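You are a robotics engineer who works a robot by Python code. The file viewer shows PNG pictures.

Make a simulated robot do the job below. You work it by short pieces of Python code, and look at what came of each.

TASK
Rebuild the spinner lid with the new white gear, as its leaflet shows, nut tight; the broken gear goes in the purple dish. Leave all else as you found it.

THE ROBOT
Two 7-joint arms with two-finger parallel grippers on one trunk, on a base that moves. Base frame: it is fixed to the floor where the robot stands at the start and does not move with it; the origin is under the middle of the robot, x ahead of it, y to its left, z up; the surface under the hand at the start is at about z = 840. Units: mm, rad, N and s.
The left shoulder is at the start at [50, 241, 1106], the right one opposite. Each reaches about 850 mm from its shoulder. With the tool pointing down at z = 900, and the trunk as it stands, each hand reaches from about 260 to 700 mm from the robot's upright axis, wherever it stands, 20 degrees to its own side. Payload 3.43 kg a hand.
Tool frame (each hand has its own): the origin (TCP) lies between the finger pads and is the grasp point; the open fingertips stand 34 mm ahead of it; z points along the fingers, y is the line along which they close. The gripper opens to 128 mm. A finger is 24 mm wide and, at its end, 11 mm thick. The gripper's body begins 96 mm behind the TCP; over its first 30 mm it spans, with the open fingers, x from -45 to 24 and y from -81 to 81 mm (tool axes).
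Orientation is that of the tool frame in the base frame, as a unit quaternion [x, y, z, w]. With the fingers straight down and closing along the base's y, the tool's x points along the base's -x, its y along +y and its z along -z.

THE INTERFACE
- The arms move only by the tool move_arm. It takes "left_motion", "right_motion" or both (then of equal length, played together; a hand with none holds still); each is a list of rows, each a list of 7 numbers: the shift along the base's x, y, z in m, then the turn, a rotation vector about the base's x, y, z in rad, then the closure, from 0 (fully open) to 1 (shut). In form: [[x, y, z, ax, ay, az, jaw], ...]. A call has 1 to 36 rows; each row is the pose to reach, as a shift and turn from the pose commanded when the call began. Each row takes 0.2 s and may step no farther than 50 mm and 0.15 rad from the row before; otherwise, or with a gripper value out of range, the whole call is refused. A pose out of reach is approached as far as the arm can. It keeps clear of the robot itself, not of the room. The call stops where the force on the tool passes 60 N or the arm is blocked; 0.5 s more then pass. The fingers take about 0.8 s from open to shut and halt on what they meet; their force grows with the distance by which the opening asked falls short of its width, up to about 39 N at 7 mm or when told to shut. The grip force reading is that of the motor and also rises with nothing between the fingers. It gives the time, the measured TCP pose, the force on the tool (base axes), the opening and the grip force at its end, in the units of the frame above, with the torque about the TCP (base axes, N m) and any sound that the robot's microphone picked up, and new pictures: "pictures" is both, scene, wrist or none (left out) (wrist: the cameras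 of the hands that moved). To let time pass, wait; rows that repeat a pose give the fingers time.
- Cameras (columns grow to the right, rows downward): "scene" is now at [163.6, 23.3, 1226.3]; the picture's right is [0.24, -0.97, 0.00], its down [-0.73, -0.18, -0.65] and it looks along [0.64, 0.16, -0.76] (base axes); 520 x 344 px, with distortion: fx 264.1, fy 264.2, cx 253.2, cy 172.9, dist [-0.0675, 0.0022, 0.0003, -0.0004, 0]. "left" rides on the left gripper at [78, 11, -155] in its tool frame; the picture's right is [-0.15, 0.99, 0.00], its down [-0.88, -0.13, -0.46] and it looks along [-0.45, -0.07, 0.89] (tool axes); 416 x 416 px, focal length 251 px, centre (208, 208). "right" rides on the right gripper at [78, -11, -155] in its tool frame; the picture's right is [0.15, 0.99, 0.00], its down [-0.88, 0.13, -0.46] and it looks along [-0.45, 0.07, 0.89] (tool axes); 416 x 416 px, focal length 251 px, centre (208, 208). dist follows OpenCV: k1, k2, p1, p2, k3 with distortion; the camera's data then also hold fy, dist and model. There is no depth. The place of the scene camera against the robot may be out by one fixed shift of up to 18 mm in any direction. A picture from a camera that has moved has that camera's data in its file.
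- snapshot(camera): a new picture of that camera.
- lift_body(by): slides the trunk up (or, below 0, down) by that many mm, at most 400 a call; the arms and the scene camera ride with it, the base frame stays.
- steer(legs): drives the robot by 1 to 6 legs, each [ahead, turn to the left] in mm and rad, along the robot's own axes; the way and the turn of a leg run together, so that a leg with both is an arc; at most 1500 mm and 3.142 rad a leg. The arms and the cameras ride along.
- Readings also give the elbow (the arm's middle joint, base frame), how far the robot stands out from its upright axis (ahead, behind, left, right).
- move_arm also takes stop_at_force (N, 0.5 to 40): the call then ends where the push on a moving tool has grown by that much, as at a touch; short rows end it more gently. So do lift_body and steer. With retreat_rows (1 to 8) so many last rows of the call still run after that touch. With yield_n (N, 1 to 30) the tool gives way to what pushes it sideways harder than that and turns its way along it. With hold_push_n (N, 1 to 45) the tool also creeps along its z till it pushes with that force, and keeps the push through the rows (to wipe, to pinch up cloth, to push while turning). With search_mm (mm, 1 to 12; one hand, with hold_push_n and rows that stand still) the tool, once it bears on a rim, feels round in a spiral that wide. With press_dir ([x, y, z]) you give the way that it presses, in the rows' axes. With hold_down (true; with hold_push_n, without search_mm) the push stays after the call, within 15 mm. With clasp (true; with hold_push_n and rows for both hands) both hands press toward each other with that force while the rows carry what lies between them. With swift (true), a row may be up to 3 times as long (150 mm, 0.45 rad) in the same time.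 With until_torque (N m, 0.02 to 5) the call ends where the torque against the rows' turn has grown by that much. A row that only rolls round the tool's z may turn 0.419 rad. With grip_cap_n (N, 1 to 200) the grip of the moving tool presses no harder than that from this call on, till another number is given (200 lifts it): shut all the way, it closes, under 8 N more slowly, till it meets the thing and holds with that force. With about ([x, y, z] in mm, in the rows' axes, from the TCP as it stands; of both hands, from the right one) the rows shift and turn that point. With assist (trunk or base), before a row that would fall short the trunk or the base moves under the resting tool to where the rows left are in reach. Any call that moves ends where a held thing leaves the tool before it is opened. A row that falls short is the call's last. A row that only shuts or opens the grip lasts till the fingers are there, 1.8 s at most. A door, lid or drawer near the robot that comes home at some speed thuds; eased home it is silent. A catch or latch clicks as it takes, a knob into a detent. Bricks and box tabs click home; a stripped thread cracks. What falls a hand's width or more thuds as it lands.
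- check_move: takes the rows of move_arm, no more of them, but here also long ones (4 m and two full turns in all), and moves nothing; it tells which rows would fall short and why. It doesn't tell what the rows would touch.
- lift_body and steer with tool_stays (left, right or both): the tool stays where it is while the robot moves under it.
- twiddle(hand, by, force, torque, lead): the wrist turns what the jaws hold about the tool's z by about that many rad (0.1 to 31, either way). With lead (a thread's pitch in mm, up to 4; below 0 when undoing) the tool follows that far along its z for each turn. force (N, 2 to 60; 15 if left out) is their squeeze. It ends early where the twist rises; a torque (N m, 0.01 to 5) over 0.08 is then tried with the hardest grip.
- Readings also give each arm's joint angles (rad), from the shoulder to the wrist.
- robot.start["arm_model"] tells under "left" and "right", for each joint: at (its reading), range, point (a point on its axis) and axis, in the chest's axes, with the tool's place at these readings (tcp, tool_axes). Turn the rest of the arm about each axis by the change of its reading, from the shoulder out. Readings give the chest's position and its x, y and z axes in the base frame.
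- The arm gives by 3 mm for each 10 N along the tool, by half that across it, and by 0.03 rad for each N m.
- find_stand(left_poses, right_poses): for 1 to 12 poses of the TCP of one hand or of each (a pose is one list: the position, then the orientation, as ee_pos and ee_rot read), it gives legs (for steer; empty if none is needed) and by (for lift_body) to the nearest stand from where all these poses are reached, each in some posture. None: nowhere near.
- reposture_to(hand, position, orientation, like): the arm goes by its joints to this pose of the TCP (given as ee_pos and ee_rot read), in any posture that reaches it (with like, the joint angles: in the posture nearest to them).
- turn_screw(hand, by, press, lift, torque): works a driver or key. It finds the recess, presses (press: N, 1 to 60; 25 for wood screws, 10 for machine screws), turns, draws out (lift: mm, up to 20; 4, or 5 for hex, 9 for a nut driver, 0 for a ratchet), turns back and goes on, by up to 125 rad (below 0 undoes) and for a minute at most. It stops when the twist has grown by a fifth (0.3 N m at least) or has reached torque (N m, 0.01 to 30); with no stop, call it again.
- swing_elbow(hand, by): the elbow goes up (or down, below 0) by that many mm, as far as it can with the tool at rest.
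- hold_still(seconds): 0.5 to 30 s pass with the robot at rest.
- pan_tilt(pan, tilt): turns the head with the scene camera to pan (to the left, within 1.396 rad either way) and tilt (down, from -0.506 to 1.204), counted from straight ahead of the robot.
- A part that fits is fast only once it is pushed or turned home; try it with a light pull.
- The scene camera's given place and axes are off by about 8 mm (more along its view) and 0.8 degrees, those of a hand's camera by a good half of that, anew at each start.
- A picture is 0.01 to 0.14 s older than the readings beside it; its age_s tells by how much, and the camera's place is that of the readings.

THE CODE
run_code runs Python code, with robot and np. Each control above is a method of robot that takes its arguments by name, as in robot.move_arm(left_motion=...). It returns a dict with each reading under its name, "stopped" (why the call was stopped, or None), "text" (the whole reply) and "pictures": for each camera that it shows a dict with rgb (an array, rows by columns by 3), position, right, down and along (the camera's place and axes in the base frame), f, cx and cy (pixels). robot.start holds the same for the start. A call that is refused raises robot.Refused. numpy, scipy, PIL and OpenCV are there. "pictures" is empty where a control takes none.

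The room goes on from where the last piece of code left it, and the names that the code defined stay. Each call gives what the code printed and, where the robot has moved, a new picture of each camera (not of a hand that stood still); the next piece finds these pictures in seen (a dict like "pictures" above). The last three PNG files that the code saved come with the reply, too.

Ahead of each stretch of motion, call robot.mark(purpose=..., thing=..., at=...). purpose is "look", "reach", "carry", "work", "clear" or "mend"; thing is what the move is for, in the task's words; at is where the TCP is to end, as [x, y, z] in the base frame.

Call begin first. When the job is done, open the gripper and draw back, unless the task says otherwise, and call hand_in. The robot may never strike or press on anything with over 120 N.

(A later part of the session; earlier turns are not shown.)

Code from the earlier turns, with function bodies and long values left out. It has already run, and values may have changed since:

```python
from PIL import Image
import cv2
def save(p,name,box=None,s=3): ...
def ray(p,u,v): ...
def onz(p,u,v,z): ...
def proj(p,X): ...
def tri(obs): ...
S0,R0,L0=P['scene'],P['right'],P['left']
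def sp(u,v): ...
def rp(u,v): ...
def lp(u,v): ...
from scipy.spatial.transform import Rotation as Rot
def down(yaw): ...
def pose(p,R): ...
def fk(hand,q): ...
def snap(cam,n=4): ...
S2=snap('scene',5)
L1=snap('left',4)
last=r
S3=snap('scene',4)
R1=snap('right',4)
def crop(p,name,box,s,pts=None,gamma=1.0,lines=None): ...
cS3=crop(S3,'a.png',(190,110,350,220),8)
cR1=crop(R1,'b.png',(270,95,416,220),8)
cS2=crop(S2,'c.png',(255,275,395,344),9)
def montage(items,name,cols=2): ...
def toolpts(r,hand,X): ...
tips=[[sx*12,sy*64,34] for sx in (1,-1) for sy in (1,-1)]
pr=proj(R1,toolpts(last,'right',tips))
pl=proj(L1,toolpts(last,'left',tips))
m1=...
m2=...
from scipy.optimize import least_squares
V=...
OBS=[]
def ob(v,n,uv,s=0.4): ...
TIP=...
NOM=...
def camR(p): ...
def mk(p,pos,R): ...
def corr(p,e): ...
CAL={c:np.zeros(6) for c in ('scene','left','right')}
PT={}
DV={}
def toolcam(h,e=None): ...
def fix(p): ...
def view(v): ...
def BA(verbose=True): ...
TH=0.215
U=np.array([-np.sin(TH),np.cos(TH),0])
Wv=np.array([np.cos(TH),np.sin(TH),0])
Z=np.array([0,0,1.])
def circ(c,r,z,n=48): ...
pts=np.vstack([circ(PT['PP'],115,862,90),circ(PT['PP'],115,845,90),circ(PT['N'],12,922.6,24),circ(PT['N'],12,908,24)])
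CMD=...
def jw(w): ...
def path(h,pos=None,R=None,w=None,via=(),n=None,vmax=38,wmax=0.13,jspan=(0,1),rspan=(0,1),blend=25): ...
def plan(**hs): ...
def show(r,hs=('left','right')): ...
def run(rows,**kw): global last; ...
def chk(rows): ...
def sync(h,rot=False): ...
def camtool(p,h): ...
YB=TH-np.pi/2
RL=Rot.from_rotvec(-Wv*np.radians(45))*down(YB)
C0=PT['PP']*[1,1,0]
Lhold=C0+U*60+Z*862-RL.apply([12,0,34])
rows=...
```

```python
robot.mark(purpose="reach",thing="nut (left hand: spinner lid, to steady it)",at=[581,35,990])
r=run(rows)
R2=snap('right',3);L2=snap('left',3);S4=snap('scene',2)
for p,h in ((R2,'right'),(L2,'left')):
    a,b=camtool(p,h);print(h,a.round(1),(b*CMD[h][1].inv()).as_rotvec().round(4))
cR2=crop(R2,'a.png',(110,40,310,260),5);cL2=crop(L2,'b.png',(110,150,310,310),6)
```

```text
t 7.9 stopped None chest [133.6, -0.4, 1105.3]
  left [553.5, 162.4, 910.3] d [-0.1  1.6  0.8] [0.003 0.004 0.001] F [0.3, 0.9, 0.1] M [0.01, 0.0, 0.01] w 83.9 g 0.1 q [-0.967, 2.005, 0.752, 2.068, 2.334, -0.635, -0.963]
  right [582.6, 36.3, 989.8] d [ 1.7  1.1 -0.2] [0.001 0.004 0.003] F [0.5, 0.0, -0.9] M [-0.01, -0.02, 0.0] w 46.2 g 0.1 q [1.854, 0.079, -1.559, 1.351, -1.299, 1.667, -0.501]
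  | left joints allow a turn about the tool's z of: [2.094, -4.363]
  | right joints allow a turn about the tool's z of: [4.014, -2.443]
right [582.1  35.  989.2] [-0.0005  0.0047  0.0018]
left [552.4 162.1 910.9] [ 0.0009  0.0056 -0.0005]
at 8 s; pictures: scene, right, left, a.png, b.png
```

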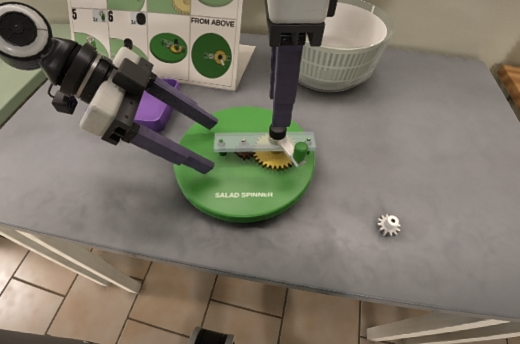

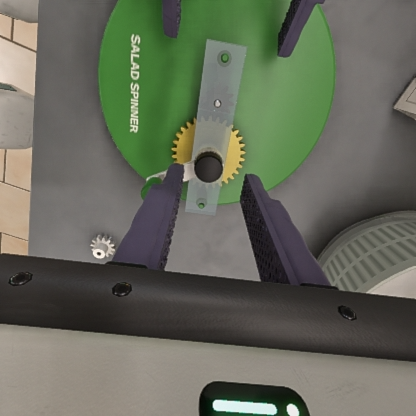

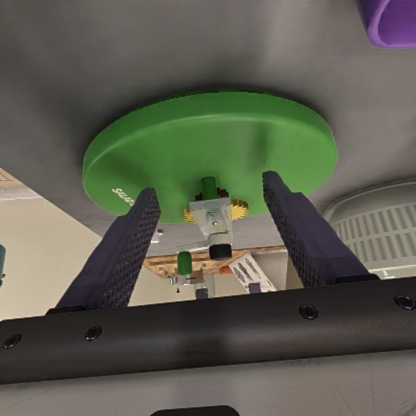

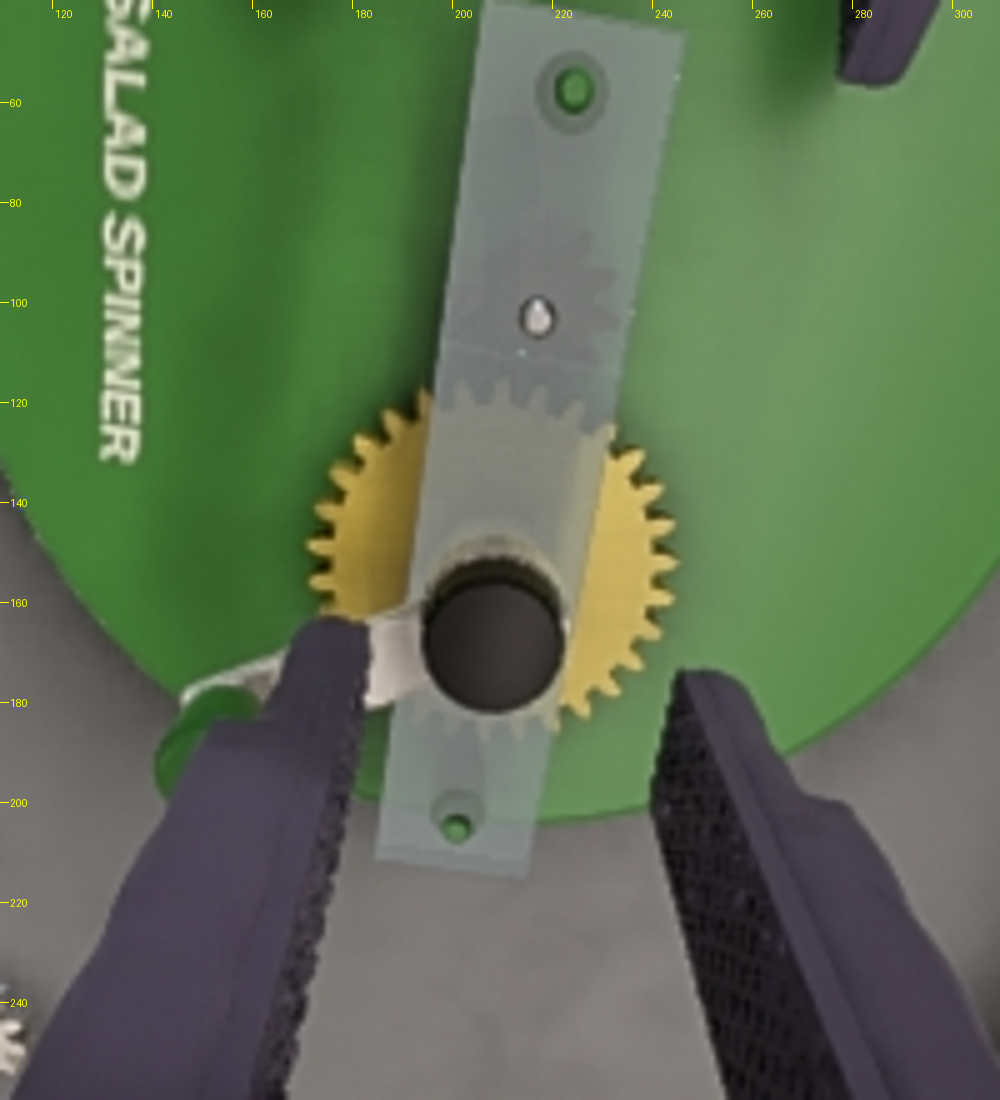

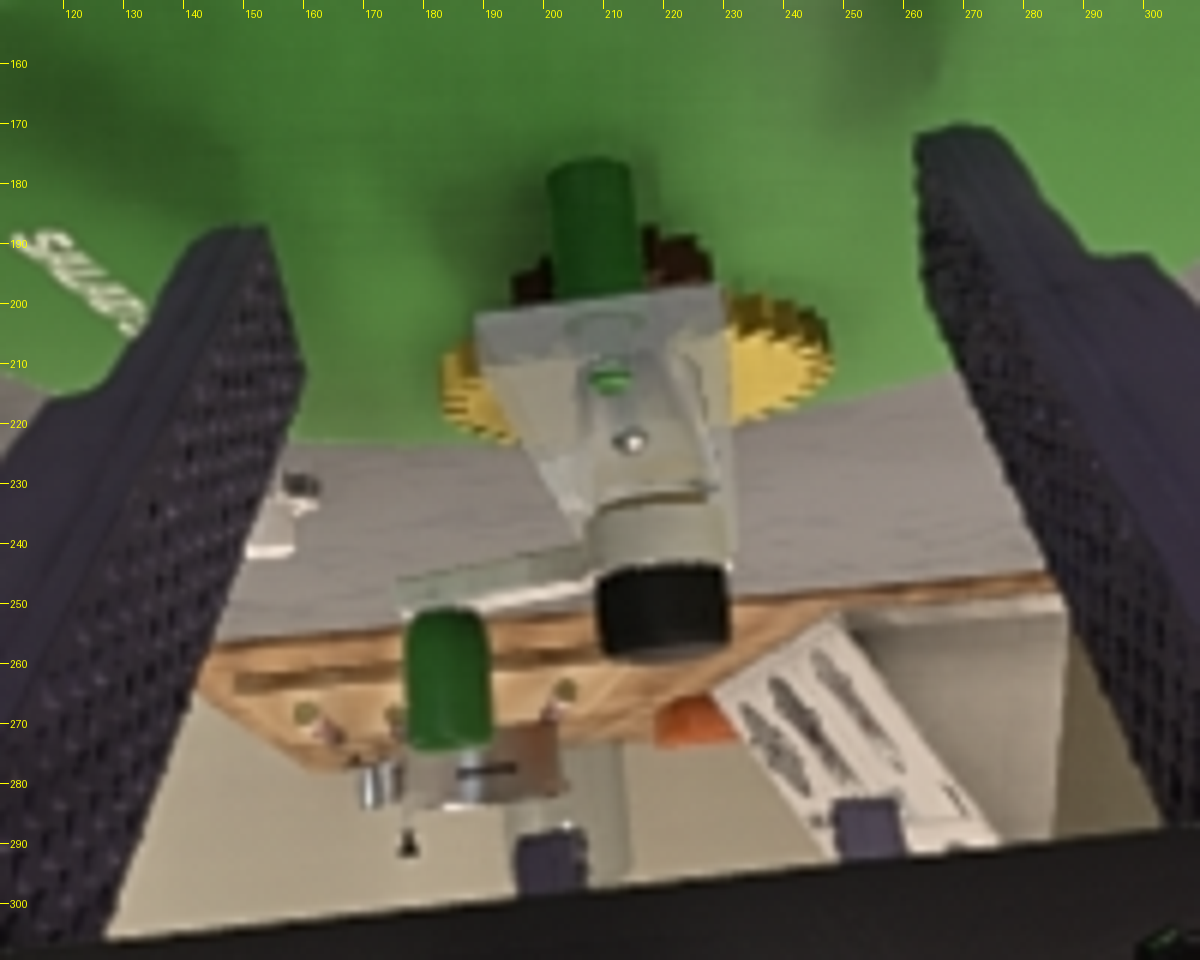

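```python
V.update(R2=('right',R2),L2=('left',L2),S4=('scene',S4))
for n,xy in dict(N=(492.5,648),PL=(574,89),PP=(538,318),PR=(456,830)).items(): ob('R2',n,cR2(*xy),.3)
for n,xy in dict(N=(665,652),PL=(611,386),PP=(632,444),K=(451,747)).items(): ob('L2',n,cL2(*xy),.5)
for h in TIP: TIP[h]=[([np.sign(t[0][0])*11.3,t[0][1],34],t[1]) for t in TIP[h]]
TIP['right']+=[([11.3,23.05,34],cR2(677,671)),([11.3,-23.05,34],cR2(369,623)),([-11.3,23.05,34],cR2(650,808))]
TIP['left']+=[([11.3,42,34],cL2(915,134)),([11.3,-42,34],cL2(266,226)),([-11.3,-42,34],cL2(307,376))]
m=montage([(R2,(80,225,130,275),10),(R2,(183,140,233,190),10,None,0.6),(R2,(195,40,245,120),6),(L2,(140,220,190,270),10)],'a.png')
BA()
```

```text
cost 33.22398060474999 93
scene [ 6.5  4.5  8.8 -5.  -4.8  6.5] [2.2 2.4 1.1 5.4 5.2 2.9]
left [  0.9  -3.7   5.1   3.2 -11.9  -3.1] [0.7 0.7 0.5 3.4 2.9 2. ]
right [-5.   3.   8.3 -1.5  2.9  0.9] [0.7 0.7 0.5 3.5 3.1 2.1]
K [538.   -2.8 936.2] [0.5 0.5 0.7] [('S3', 0.2, 0.5), ('R1', 0.2, -0.4), ('S2', 0.2, -0.6), ('R0', -0.1, 0.3), ('L0', 0.2, 0.0), ('S0', -0.2, 0.0), ('L2', 0.4, -0.1)]
N [578.8  34.7 924.8] [0.4 0.5 0.6] [('S3', -0.1, -0.1), ('R1', 0.2, -0.1), ('S2', 0.0, 0.0), ('L1', -0.0, -0.0), ('S0', -0.0, 0.4), ('R2', -0.0, 0.1), ('L2', 0.4, -0.1)]
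PL [560.2 120.9 897.5] [0.4 0.5 0.7] [('S3', 0.1, -0.1), ('R1', -0.0, 0.3), ('S2', -0.1, 0.0), ('L1', -0.8, 0.1), ('S0', 0.1, -0.3), ('R2', -0.0, -0.1), ('L2', -0.2, -0.5)]
PP [567.8  86.3 897.5] [0.4 0.5 0.6] [('S3', -0.0, -0.0), ('R1', -0.2, -0.0), ('S2', -0.2, 0.1), ('L1', -0.1, 0.1), ('S0', 0.1, -0.3), ('R2', 0.0, -0.0), ('L2', -0.2, 0.1)]
PR [589.6 -14.7 897.4] [0.5 0.5 0.8] [('S3', -0.2, 0.0), ('R1', 0.1, -0.1), ('S2', -0.1, 0.4), ('L1', 0.2, -0.1), ('R0', 0.1, 0.1), ('L0', -0.2, 0.1), ('R2', 0.1, 0.3)]
W [ 489.  -151.3  862.5] [0.6 0.6 1.3] [('R0', 0.0, -0.0), ('R1', -0.0, 0.0), ('S3', 0.0, -0.0), ('S0', 0.0, 0.0)]
Wa [ 490.8 -168.7  848.5] [0.8 0.7 2.3] [('R0', -0.1, -0.0), ('R1', 0.1, 0.0)]
Wb [ 487.2 -133.7  848.7] [0.7 0.6 1.8] [('R0', -0.0, -0.2), ('R1', 0.1, 0.1), ('S3', 0.2, -0.1)]
Wc [ 471.7 -153.   849.1] [0.7 0.7 2.2] [('R0', -0.0, -0.0), ('R1', 0.0, 0.0)]
right [[-0.0, -0.3], [0.1, 0.5], [-0.4, 0.6], [-0.2, -0.3], [-0.4, -0.2], [1.2, 0.9], [-1.0, -1.2]]
left [[0.1, 0.4], [0.1, 0.0], [0.1, 0.1], [-0.0, -0.1], [-0.3, 0.2], [0.3, -0.3], [0.1, -0.1]]
at 8 s; pictures: a.png
```

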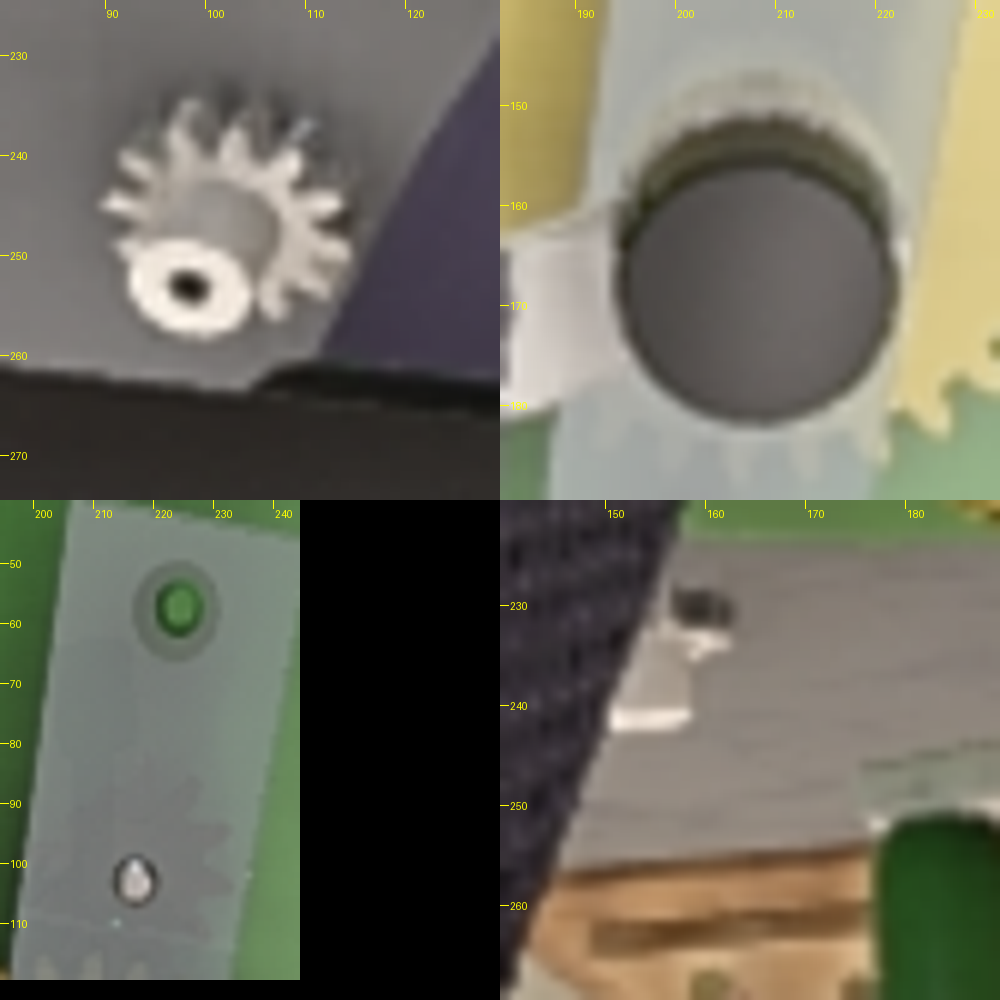

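```python
ob('R2','W',m(189,286),.25);ob('L2','W',m(645,719),.5)
BA(False);print({k:v.round(1).tolist() for k,v in PT.items()},CAL)
d=PT['PL']-PT['PR'];TH=np.arctan2(-d[0],d[1]);U=np.array([-np.sin(TH),np.cos(TH),0]);Wv=np.array([np.cos(TH),np.sin(TH),0]);print(TH,[((PT[k]-PT['PP'])@U).round(1) for k in('PL','N','PR')])
dk=(PT['K']-PT['N'])*[1,1,0];print(np.linalg.norm(dk),np.arctan2(dk[1],dk[0]));dk/=np.linalg.norm(dk);nk=np.cross(Z,dk)
def seg(a,b,n=12): return np.linspace(a,b,n)
def rect(c,e1,a0,a1,e2,b,z,n=12):
    c=np.array([c[0],c[1],z]);q=[c+e1*a0-e2*b,c+e1*a1-e2*b,c+e1*a1+e2*b,c+e1*a0+e2*b]
    return np.vstack([seg(q[i],q[(i+1)%4],n) for i in range(4)])
tp,tR=camtool(R2,'right')
N=PT['N'];PP=PT['PP']
pts=np.vstack([circ(N,12.5,924.8,20),circ(N,12.5,909,20),circ(N,13.5,898,20),rect(PP,U,-113,45,Wv,16,896),rect(PP,U,-113,45,Wv,16,890),rect(N,dk,13,63,nk,8,909,6),rect(N,dk,13,63,nk,8,903,6),circ(N,40,872,30),circ(PT['PL'],6,864,12),
 tp+tR.apply([[sx*11.3,sy*23,34] for sx in(1,-1) for sy in (1,-1)])])
crop(L2,'a.png',(165,165,275,300),8,proj(view('L2'),pts));crop(R2,'b.png',(130,30,270,230),6,proj(view('R2'),pts));crop(S4,'c.png',(200,100,330,180),9,proj(view('S3'),pts))
```

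```text
{'K': [538.1, -2.8, 936.0], 'N': [578.9, 34.7, 924.7], 'PL': [560.3, 120.9, 897.4], 'PP': [567.9, 86.2, 897.4], 'PR': [589.7, -14.8, 897.3], 'W': [489.2, -151.4, 861.1], 'Wa': [491.1, -168.9, 847.3], 'Wb': [487.5, -133.8, 847.5], 'Wc': [471.9, -153.2, 847.9]} {'scene': array([ 7.02604885,  4.692084  ,  9.00679323, -4.57396472, -5.76463161,  8.25832562]), 'left': array([  0.55883245,  -3.59956382,   5.0934617 ,   3.51978681, -10.30454867,  -3.1752161 ]), 'right': array([-4.70277729,  2.447789  ,  8.20560747, -4.13035584,  1.71860816,  0.31096944])}
0.2134408731458754 [np.float64(35.5), np.float64(-52.7), np.float64(-103.4)]
55.438473079328276 -2.3980863281218117
at 8 s; pictures: a.png, b.png, c.png
```

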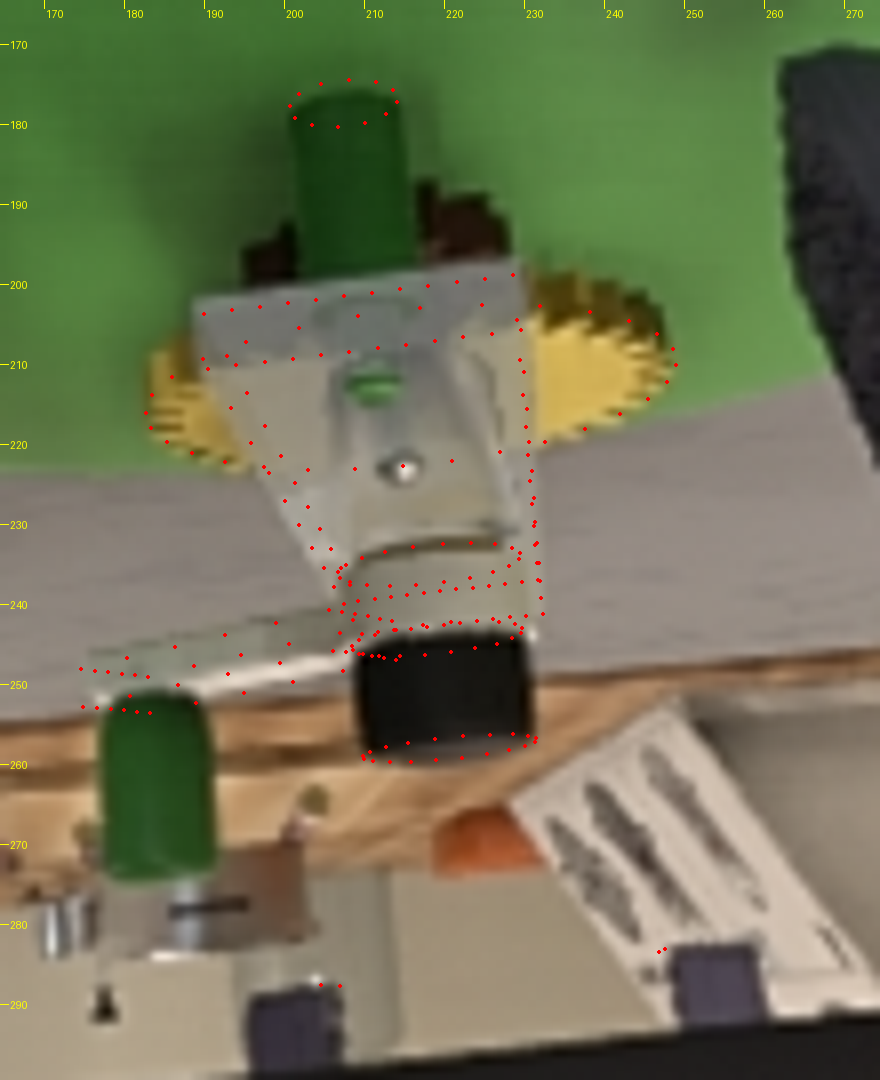

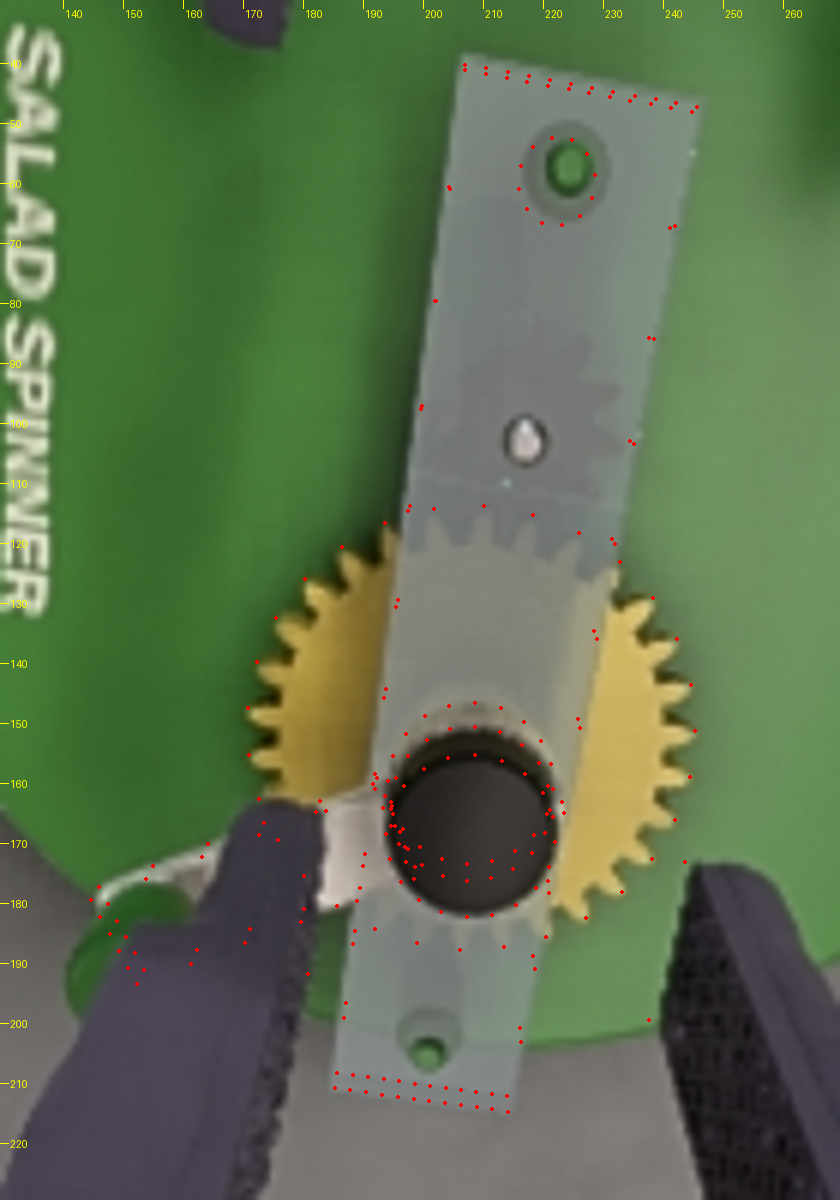

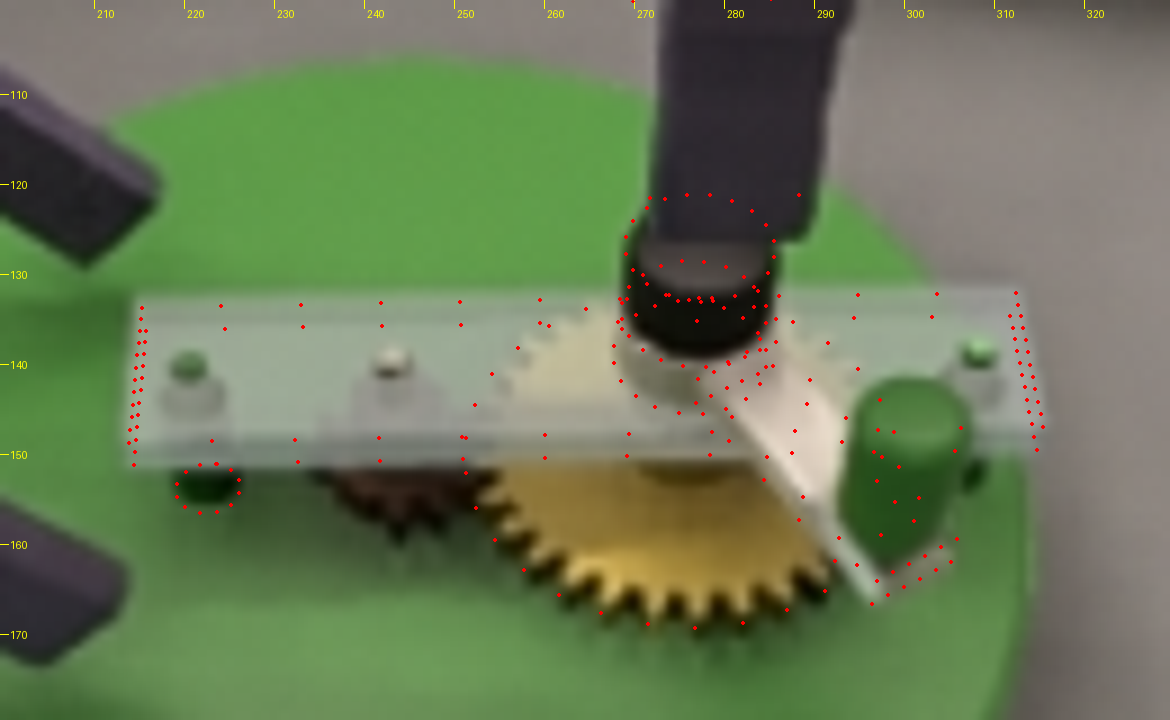

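```python
def truepose(h,p):
    a,b=camtool(p,h);c=Rot.from_quat(last[h+'_ee_rot'])
    return (a+np.array(last[h+'_ee_pos']))/2,Rot.concatenate([b,c]).mean()
def resync(h,p): CMD[h][0],CMD[h][1]=truepose(h,p)
resync('right',R2);resync('left',L2)
YB=TH-np.pi/2
RL=Rot.from_rotvec(-Wv*np.radians(45))*down(YB)
Lhold=PP*[1,1,0]+U*62+Z*865-RL.apply([12,0,34])
robot.mark(purpose="reach",thing="nut",at=[578.9,34.7,946.5])
r=run(plan(left=dict(pos=Lhold+Z*2,R=RL),right=dict(pos=[N[0],N[1],946.5],R=down(YB),w=36,vmax=15)))
robot.mark(purpose="work",thing="spinner lid (hold it down)",at=Lhold.round(1).tolist())
def still(h,n=2,w=None): return {h:np.array([[0,0,0,0,0,0,CMD[h][2] if w is None else jw(w)]]*n,float)}
r=run(still('left',4),hold_push_n=14,hold_down=True,press_dir=[0,0,-1])
R3=snap('right',3);L3=snap('left',3)
V.update(R3=('right',R3),L3=('left',L3))
pts=np.vstack([circ(N,12.5,924.8,20),circ(N,12.5,909,20),[PT[k] for k in ('PL','PP','PR','K','W')]])
cL3=crop(L3,'a.png',(165,185,275,320),8,proj(view('L3'),pts));cR3=crop(R3,'b.png',(130,30,270,230),6,proj(view('R3'),pts))
print(camtool(R3,'right')[0])
```

```text
t 9.2 stopped None chest [133.5, -0.4, 1105.6]
  left [552.0, 160.7, 898.3] d [ 0.5 -1.3 -1.2] [ 0.002 -0.003  0.004] F [0.8, -0.1, 2.0] M [-0.06, 0.11, 0.01] w 83.8 g 0.1 q [-0.981, 2.012, 0.728, 2.073, 2.33, -0.595, -0.986]
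  right [578.1, 33.9, 947.4] d [-0.8 -0.8  0.9] [ 0.001 -0.006  0.   ] F [0.2, 0.5, -0.3] M [-0.01, -0.02, 0.0] w 35.8 g 0.0 q [1.791, 0.101, -1.604, 1.428, -1.356, 1.59, -0.457]
  | left joints allow a turn about the tool's z of: [2.094, -4.363]
  | right joints allow a turn about the tool's z of: [3.84, -2.443]
t 10.1 stopped None chest [132.3, -0.5, 1105.6]
  left [552.0, 161.0, 897.9] d [ 0.5 -1.  -1.6] [-0.008 -0.004  0.006] F [-1.2, 2.2, 15.8] M [-0.27, 0.27, -0.1] w 83.8 g 0.0 q [-0.995, 2.009, 0.737, 2.068, 2.342, -0.595, -1.002]
  right [577.8, 34.1, 947.9] d [-1.1 -0.6  1.4] [ 0.001 -0.006  0.   ] F [-0.7, -0.6, -0.1] M [-0.01, -0.03, 0.01] w 35.8 g 0.0 q [1.791, 0.099, -1.604, 1.426, -1.356, 1.59, -0.457]
  | left_mean force: [-0.57, 1.93, 10.8]
  | right_mean force: [-0.15, 0.16, 0.25]
  | left joints allow a turn about the tool's z of: [2.094, -4.363]
[577.88926581  34.57801644 949.10230133]
at 10 s; pictures: scene, right, left, a.png, b.png
```

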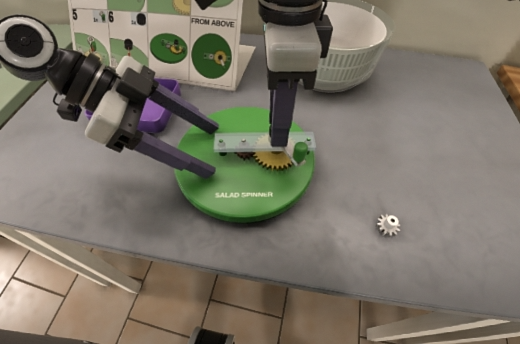

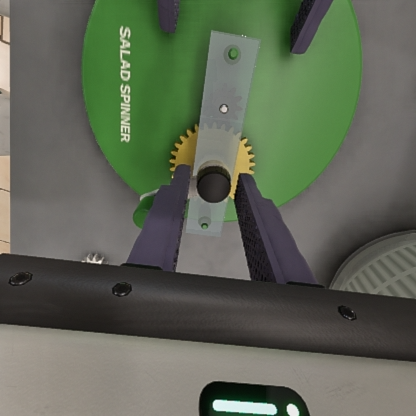

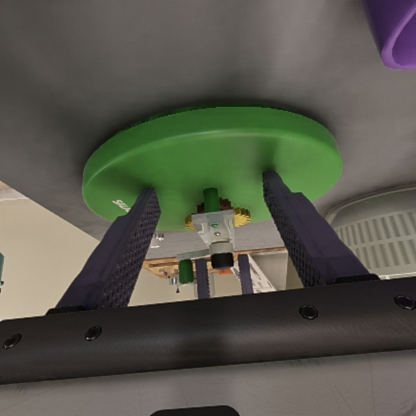

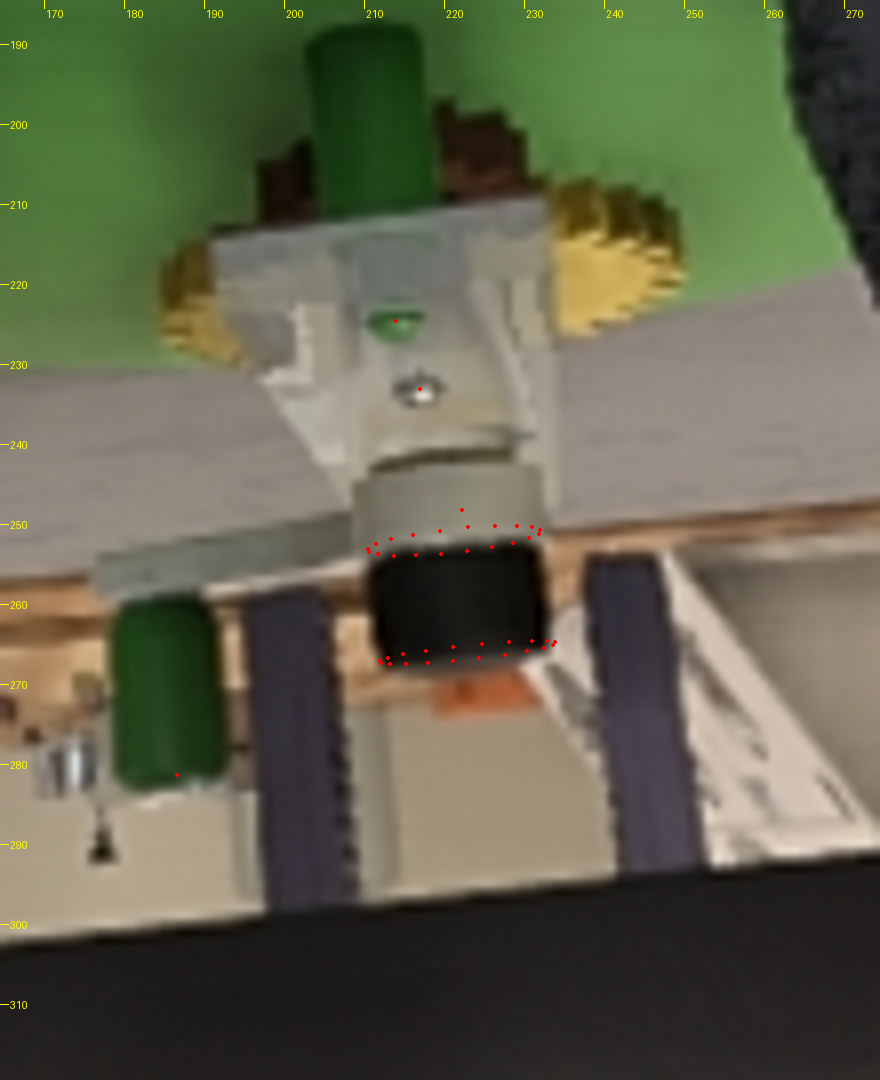

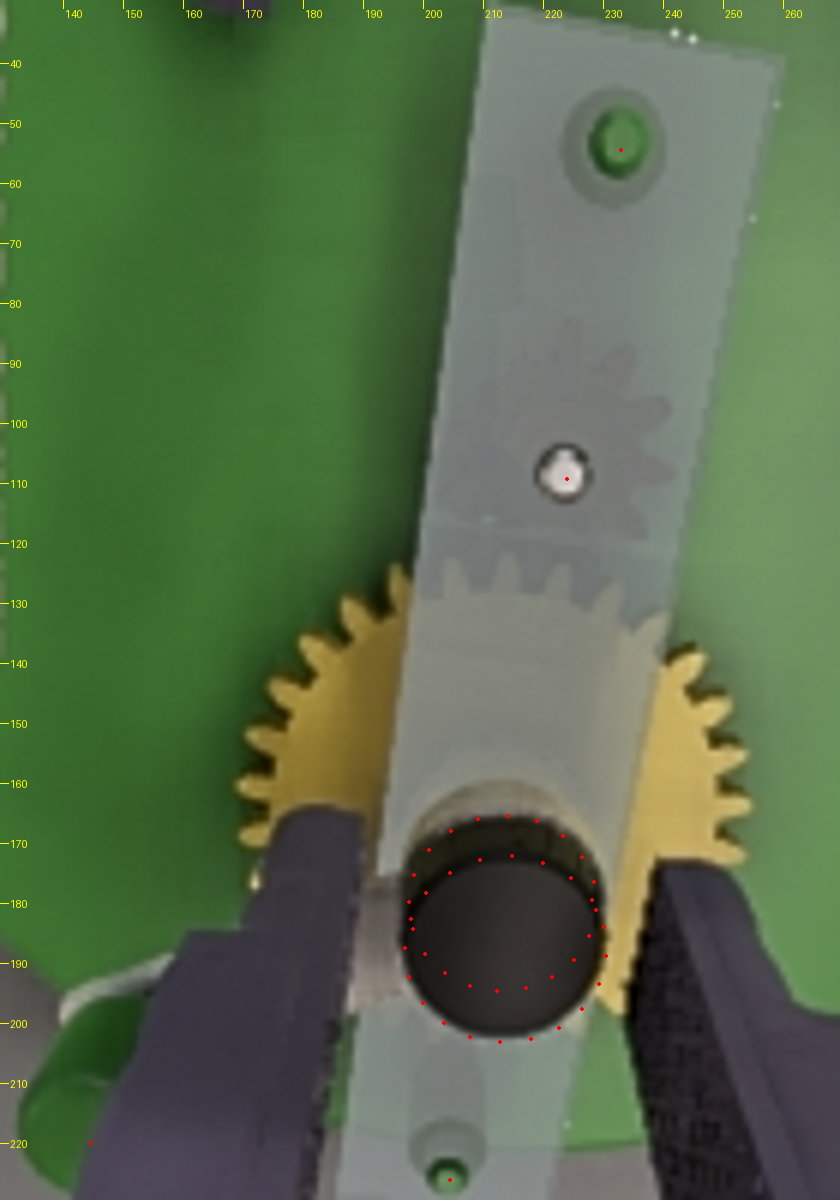

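```python
for n,xy in dict(N=(503.5,948),PL=(620,141),PP=(564,474),PR=(448,1181)).items(): ob('R3',n,cR3(*xy),.3)
for n,xy in dict(N=(462,657),PL=(396,328),PP=(420,394),K=(171,782)).items(): ob('L3',n,cL3(*xy),.5)
NUT0=dict(cmd=[CMD['right'][0].copy(),CMD['right'][1]],read=last['right_ee_pos'])
robot.mark(purpose="work",thing="nut (undo it)",at=[578.5,34.5,953])
r=robot.twiddle(hand='right',by=-25,force=20,torque=0.6,lead=-1.5);last=r
print(r['text'])
R4=snap('right',3);L4=snap('left',3)
crop(L4,'a.png',(165,185,275,320),8);crop(R4,'b.png',(130,90,290,250),6)
```

```text
time_s: 71.5
left_ee_pos: [552.5, 160.6, 897.8]
left_ee_rot: [0.578, 0.718, -0.244, 0.303]
left_wrist_force: [0.5, 0.3, 13.4]
left_mean force: [0.2, -0.22, 13.36]
left_still pressing with: 14
left_moment: [-0.28, 0.17, 0.0]
left_gripper_width: 83.8
left_grip_force: 0.0
left_joint angles: [-1.005, 2.005, 0.745, 2.063, 2.351, -0.599, -1.018]
left_elbow: [312.3, 518.1, 1171.9]
right_ee_pos: [580.6, 35.4, 954.3]
right_ee_rot: [-0.357, 0.934, 0.001, 0.002]
right_wrist_force: [1.0, -0.3, 0.2]
right_mean force: [-0.62, 0.2, -2.52]
right_moment: [0.0, -0.03, 0.01]
right_gripper_width: 38.7
right_grip_force: 0.0
right_joint angles: [1.658, 0.091, -1.41, 1.415, -1.513, 1.744, -2.532]
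right_elbow: [490.9, -249.7, 1134.5]
trunk travel left (down, up): [-277.0, 124.0]
robot x, y, heading: [134.4, 1.0, 0.0]
stands out: [508.0, 280.0, 589.0, 310.0]
chest position: [132.5, -0.7, 1105.6]
chest axes: [[1.0, 0.0017, 0.0009], [-0.0017, 1.0, 0.0003], [-0.0009, -0.0003, 1.0]]
head pan, tilt: [0.199, 0.949]
fingers rolled: -24.086
strokes: 9
at 72 s; pictures: scene, right, a.png, b.png
```

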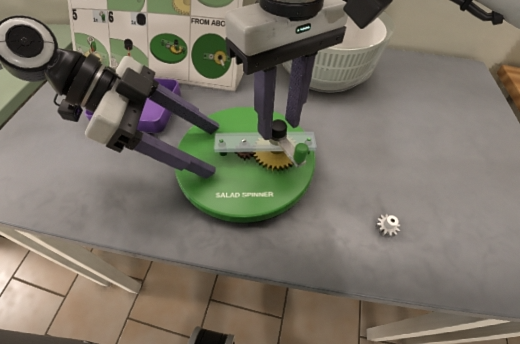

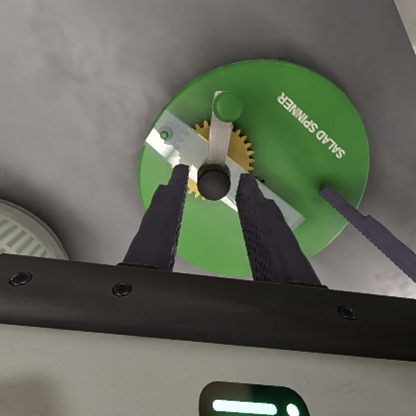

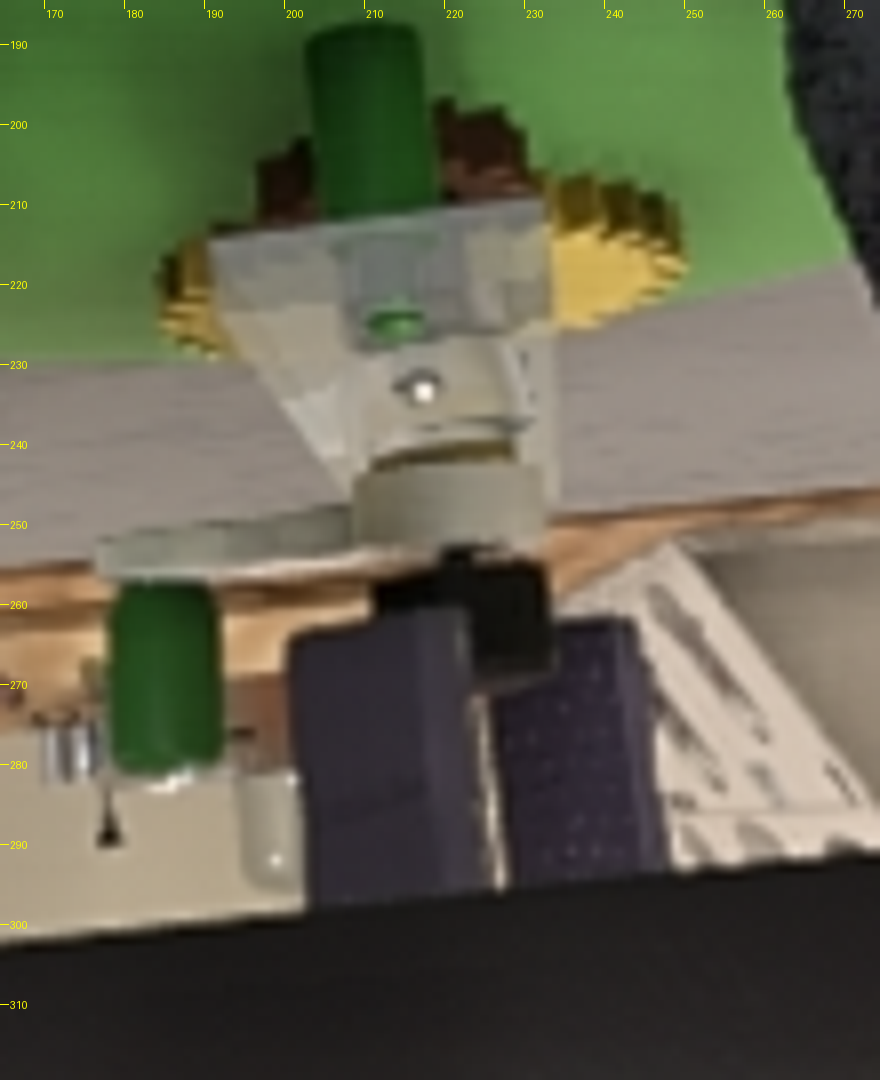

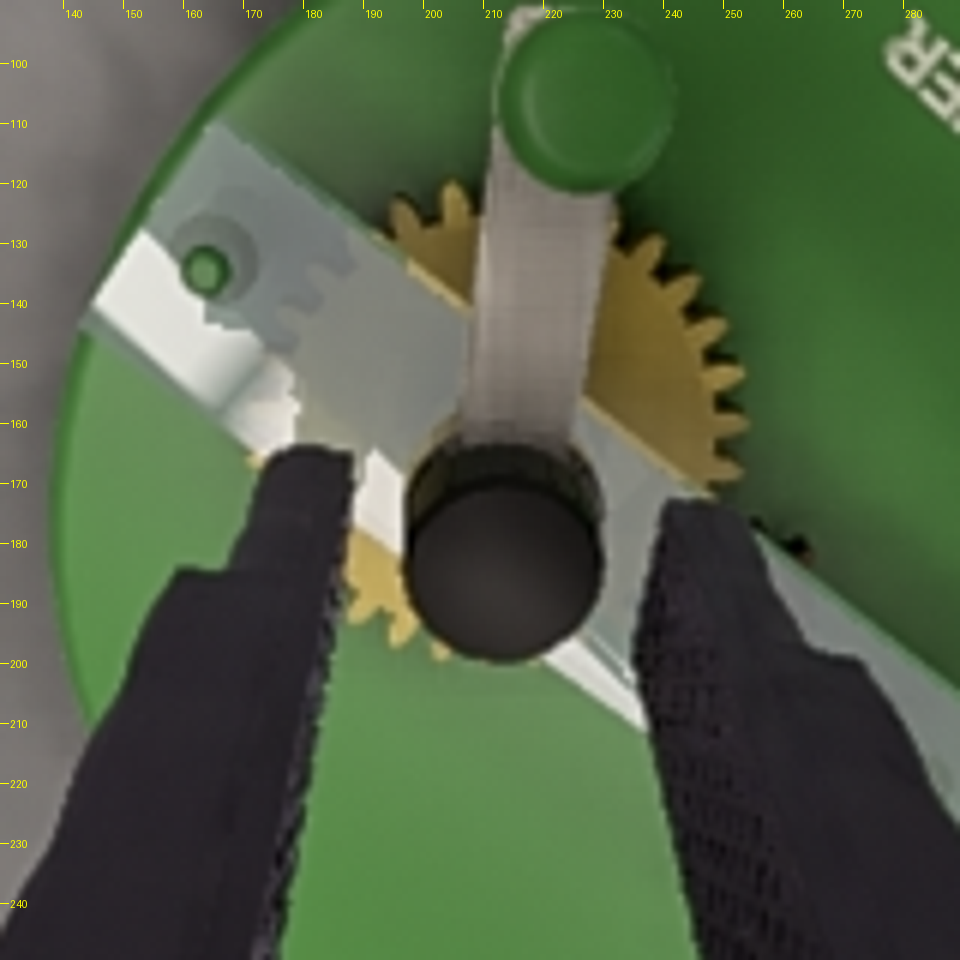

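```python
V.update(R4=('right',R4),L4=('left',L4))
BA(False);print({k:v.round(1).tolist() for k,v in PT.items()},CAL)
print(camtool(R4,'right')[0],camtool(L4,'left')[0],camtool(L3,'left')[0])
print(proj(view('R4'),[PT['PR'],PT['N']+Z*3.3,PT['K']]),(130+203/6-.5,90+270/6-.5),(130+503/6-.5,90+573/6-.5))
S5=snap('scene',4)
def gray(p): return np.asarray(p['rgb'],np.float32).mean(2)
def shift(p,q,box):
    a=gray(p)[box[1]:box[3],box[0]:box[2]];b=gray(q);Wm=np.array([[1,0,box[0]],[0,1,box[1]]],np.float32)
    cc,Wm=cv2.findTransformECC(a,b,Wm,cv2.MOTION_TRANSLATION,(3,100,1e-6),None,1);return (Wm[:,2]-box[:2]).round(2),round(cc,3)
for nm,b in dict(text=(208,188,280,204),gear=(372,208,404,240),rim=(270,185,315,225)).items(): print(nm,shift(S3,S4,b),shift(S4,S5,b))
```

```text
{'K': [537.8, -2.6, 936.4], 'N': [578.7, 35.0, 925.0], 'PL': [560.1, 121.2, 897.9], 'PP': [567.7, 86.5, 897.8], 'PR': [589.5, -14.6, 897.7], 'W': [489.1, -151.0, 861.3], 'Wa': [491.0, -168.5, 847.6], 'Wb': [487.4, -133.4, 847.8], 'Wc': [471.8, -152.8, 848.2]} {'scene': array([ 7.18965658,  4.67454637,  8.75015474, -4.14265583, -6.79824329,  8.61320207]), 'left': array([ 0.486982  , -3.45563229,  5.07912963,  4.26616896, -9.9806488 , -3.53073342]), 'right': array([-4.86075835,  2.50331845,  8.27540152, -3.84763154,  2.60524967,  0.79069132])}
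[581.9559571   33.67883875 954.23364138] [551.09556869 162.0324507  898.08598385] [551.34583541 161.78702066 899.53679217]
[[166.18681779 134.4126328 ]
 [217.02999673 185.42790893]
 [230.9661247  108.0191954 ]] (163.33333333333334, 134.5) (213.33333333333331, 185.0)
text (array([-0.  , -0.16]), 0.889) (array([ 0.36, -0.13]), 0.949)
gear (array([ 0.25, -0.24]), 0.97) (array([-0.41, -0.12]), 0.984)
rim (array([-0.39,  0.01]), 0.963) (array([ 0.21, -0.08]), 0.989)
at 72 s; pictures: none, as the robot has not moved
```

```python
resync('right',R4);CMD['right'][2]=jw(38.7)
robot.mark(purpose="work",thing="nut (undo it)",at=[580,34.5,953])
r=run(plan(right=dict(pos=CMD['right'][0]-Z*5)))
r=robot.twiddle(hand='right',by=-25,force=20,torque=0.6,lead=-0.9);last=r
show(r,('right',))
R5=snap('right',3);L5=snap('left',3)
crop(L5,'a.png',(165,185,275,320),8);crop(R5,'b.png',(130,90,290,250),6)
```

```text
t 72.2 stopped None chest [132.5, -0.7, 1105.5]
  left [552.5, 160.6, 897.8] d [ 1.  -1.4 -1.7] [-0.013 -0.003  0.002] F [0.9, -0.4, 13.7] M [-0.27, 0.17, -0.02] w 83.8 g 0.1 q [-1.005, 2.005, 0.745, 2.063, 2.351, -0.599, -1.018]
  right [579.5, 34.5, 949.2] d [-1.8 -0.  -0.1] [-0.002  0.002  0.001] F [0.2, 0.1, -0.8] M [0.01, 0.0, 0.0] w 38.7 g 0.1 q [1.648, 0.093, -1.417, 1.421, -1.52, 1.737, -2.531]
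  | right joints allow a turn about the tool's z of: [5.585, -0.349]
t 84.2 stopped it has come off its thread and is still held chest [132.5, -0.7, 1105.5]
  right [580.1, 35.1, 954.0] d [-1.2  0.6  4.7] [ 0.003  0.001 -0.002] F [0.6, -0.2, -0.4] M [0.01, 0.04, 0.03] w 24.5 g 19.1 q [1.655, 0.093, -1.408, 1.419, -1.513, 1.744, -2.527]
  | fingers rolled: -3.142
  | strokes: 2
  | stopped: it has come off its thread and is still held
at 84 s; pictures: scene, right, a.png, b.png
```

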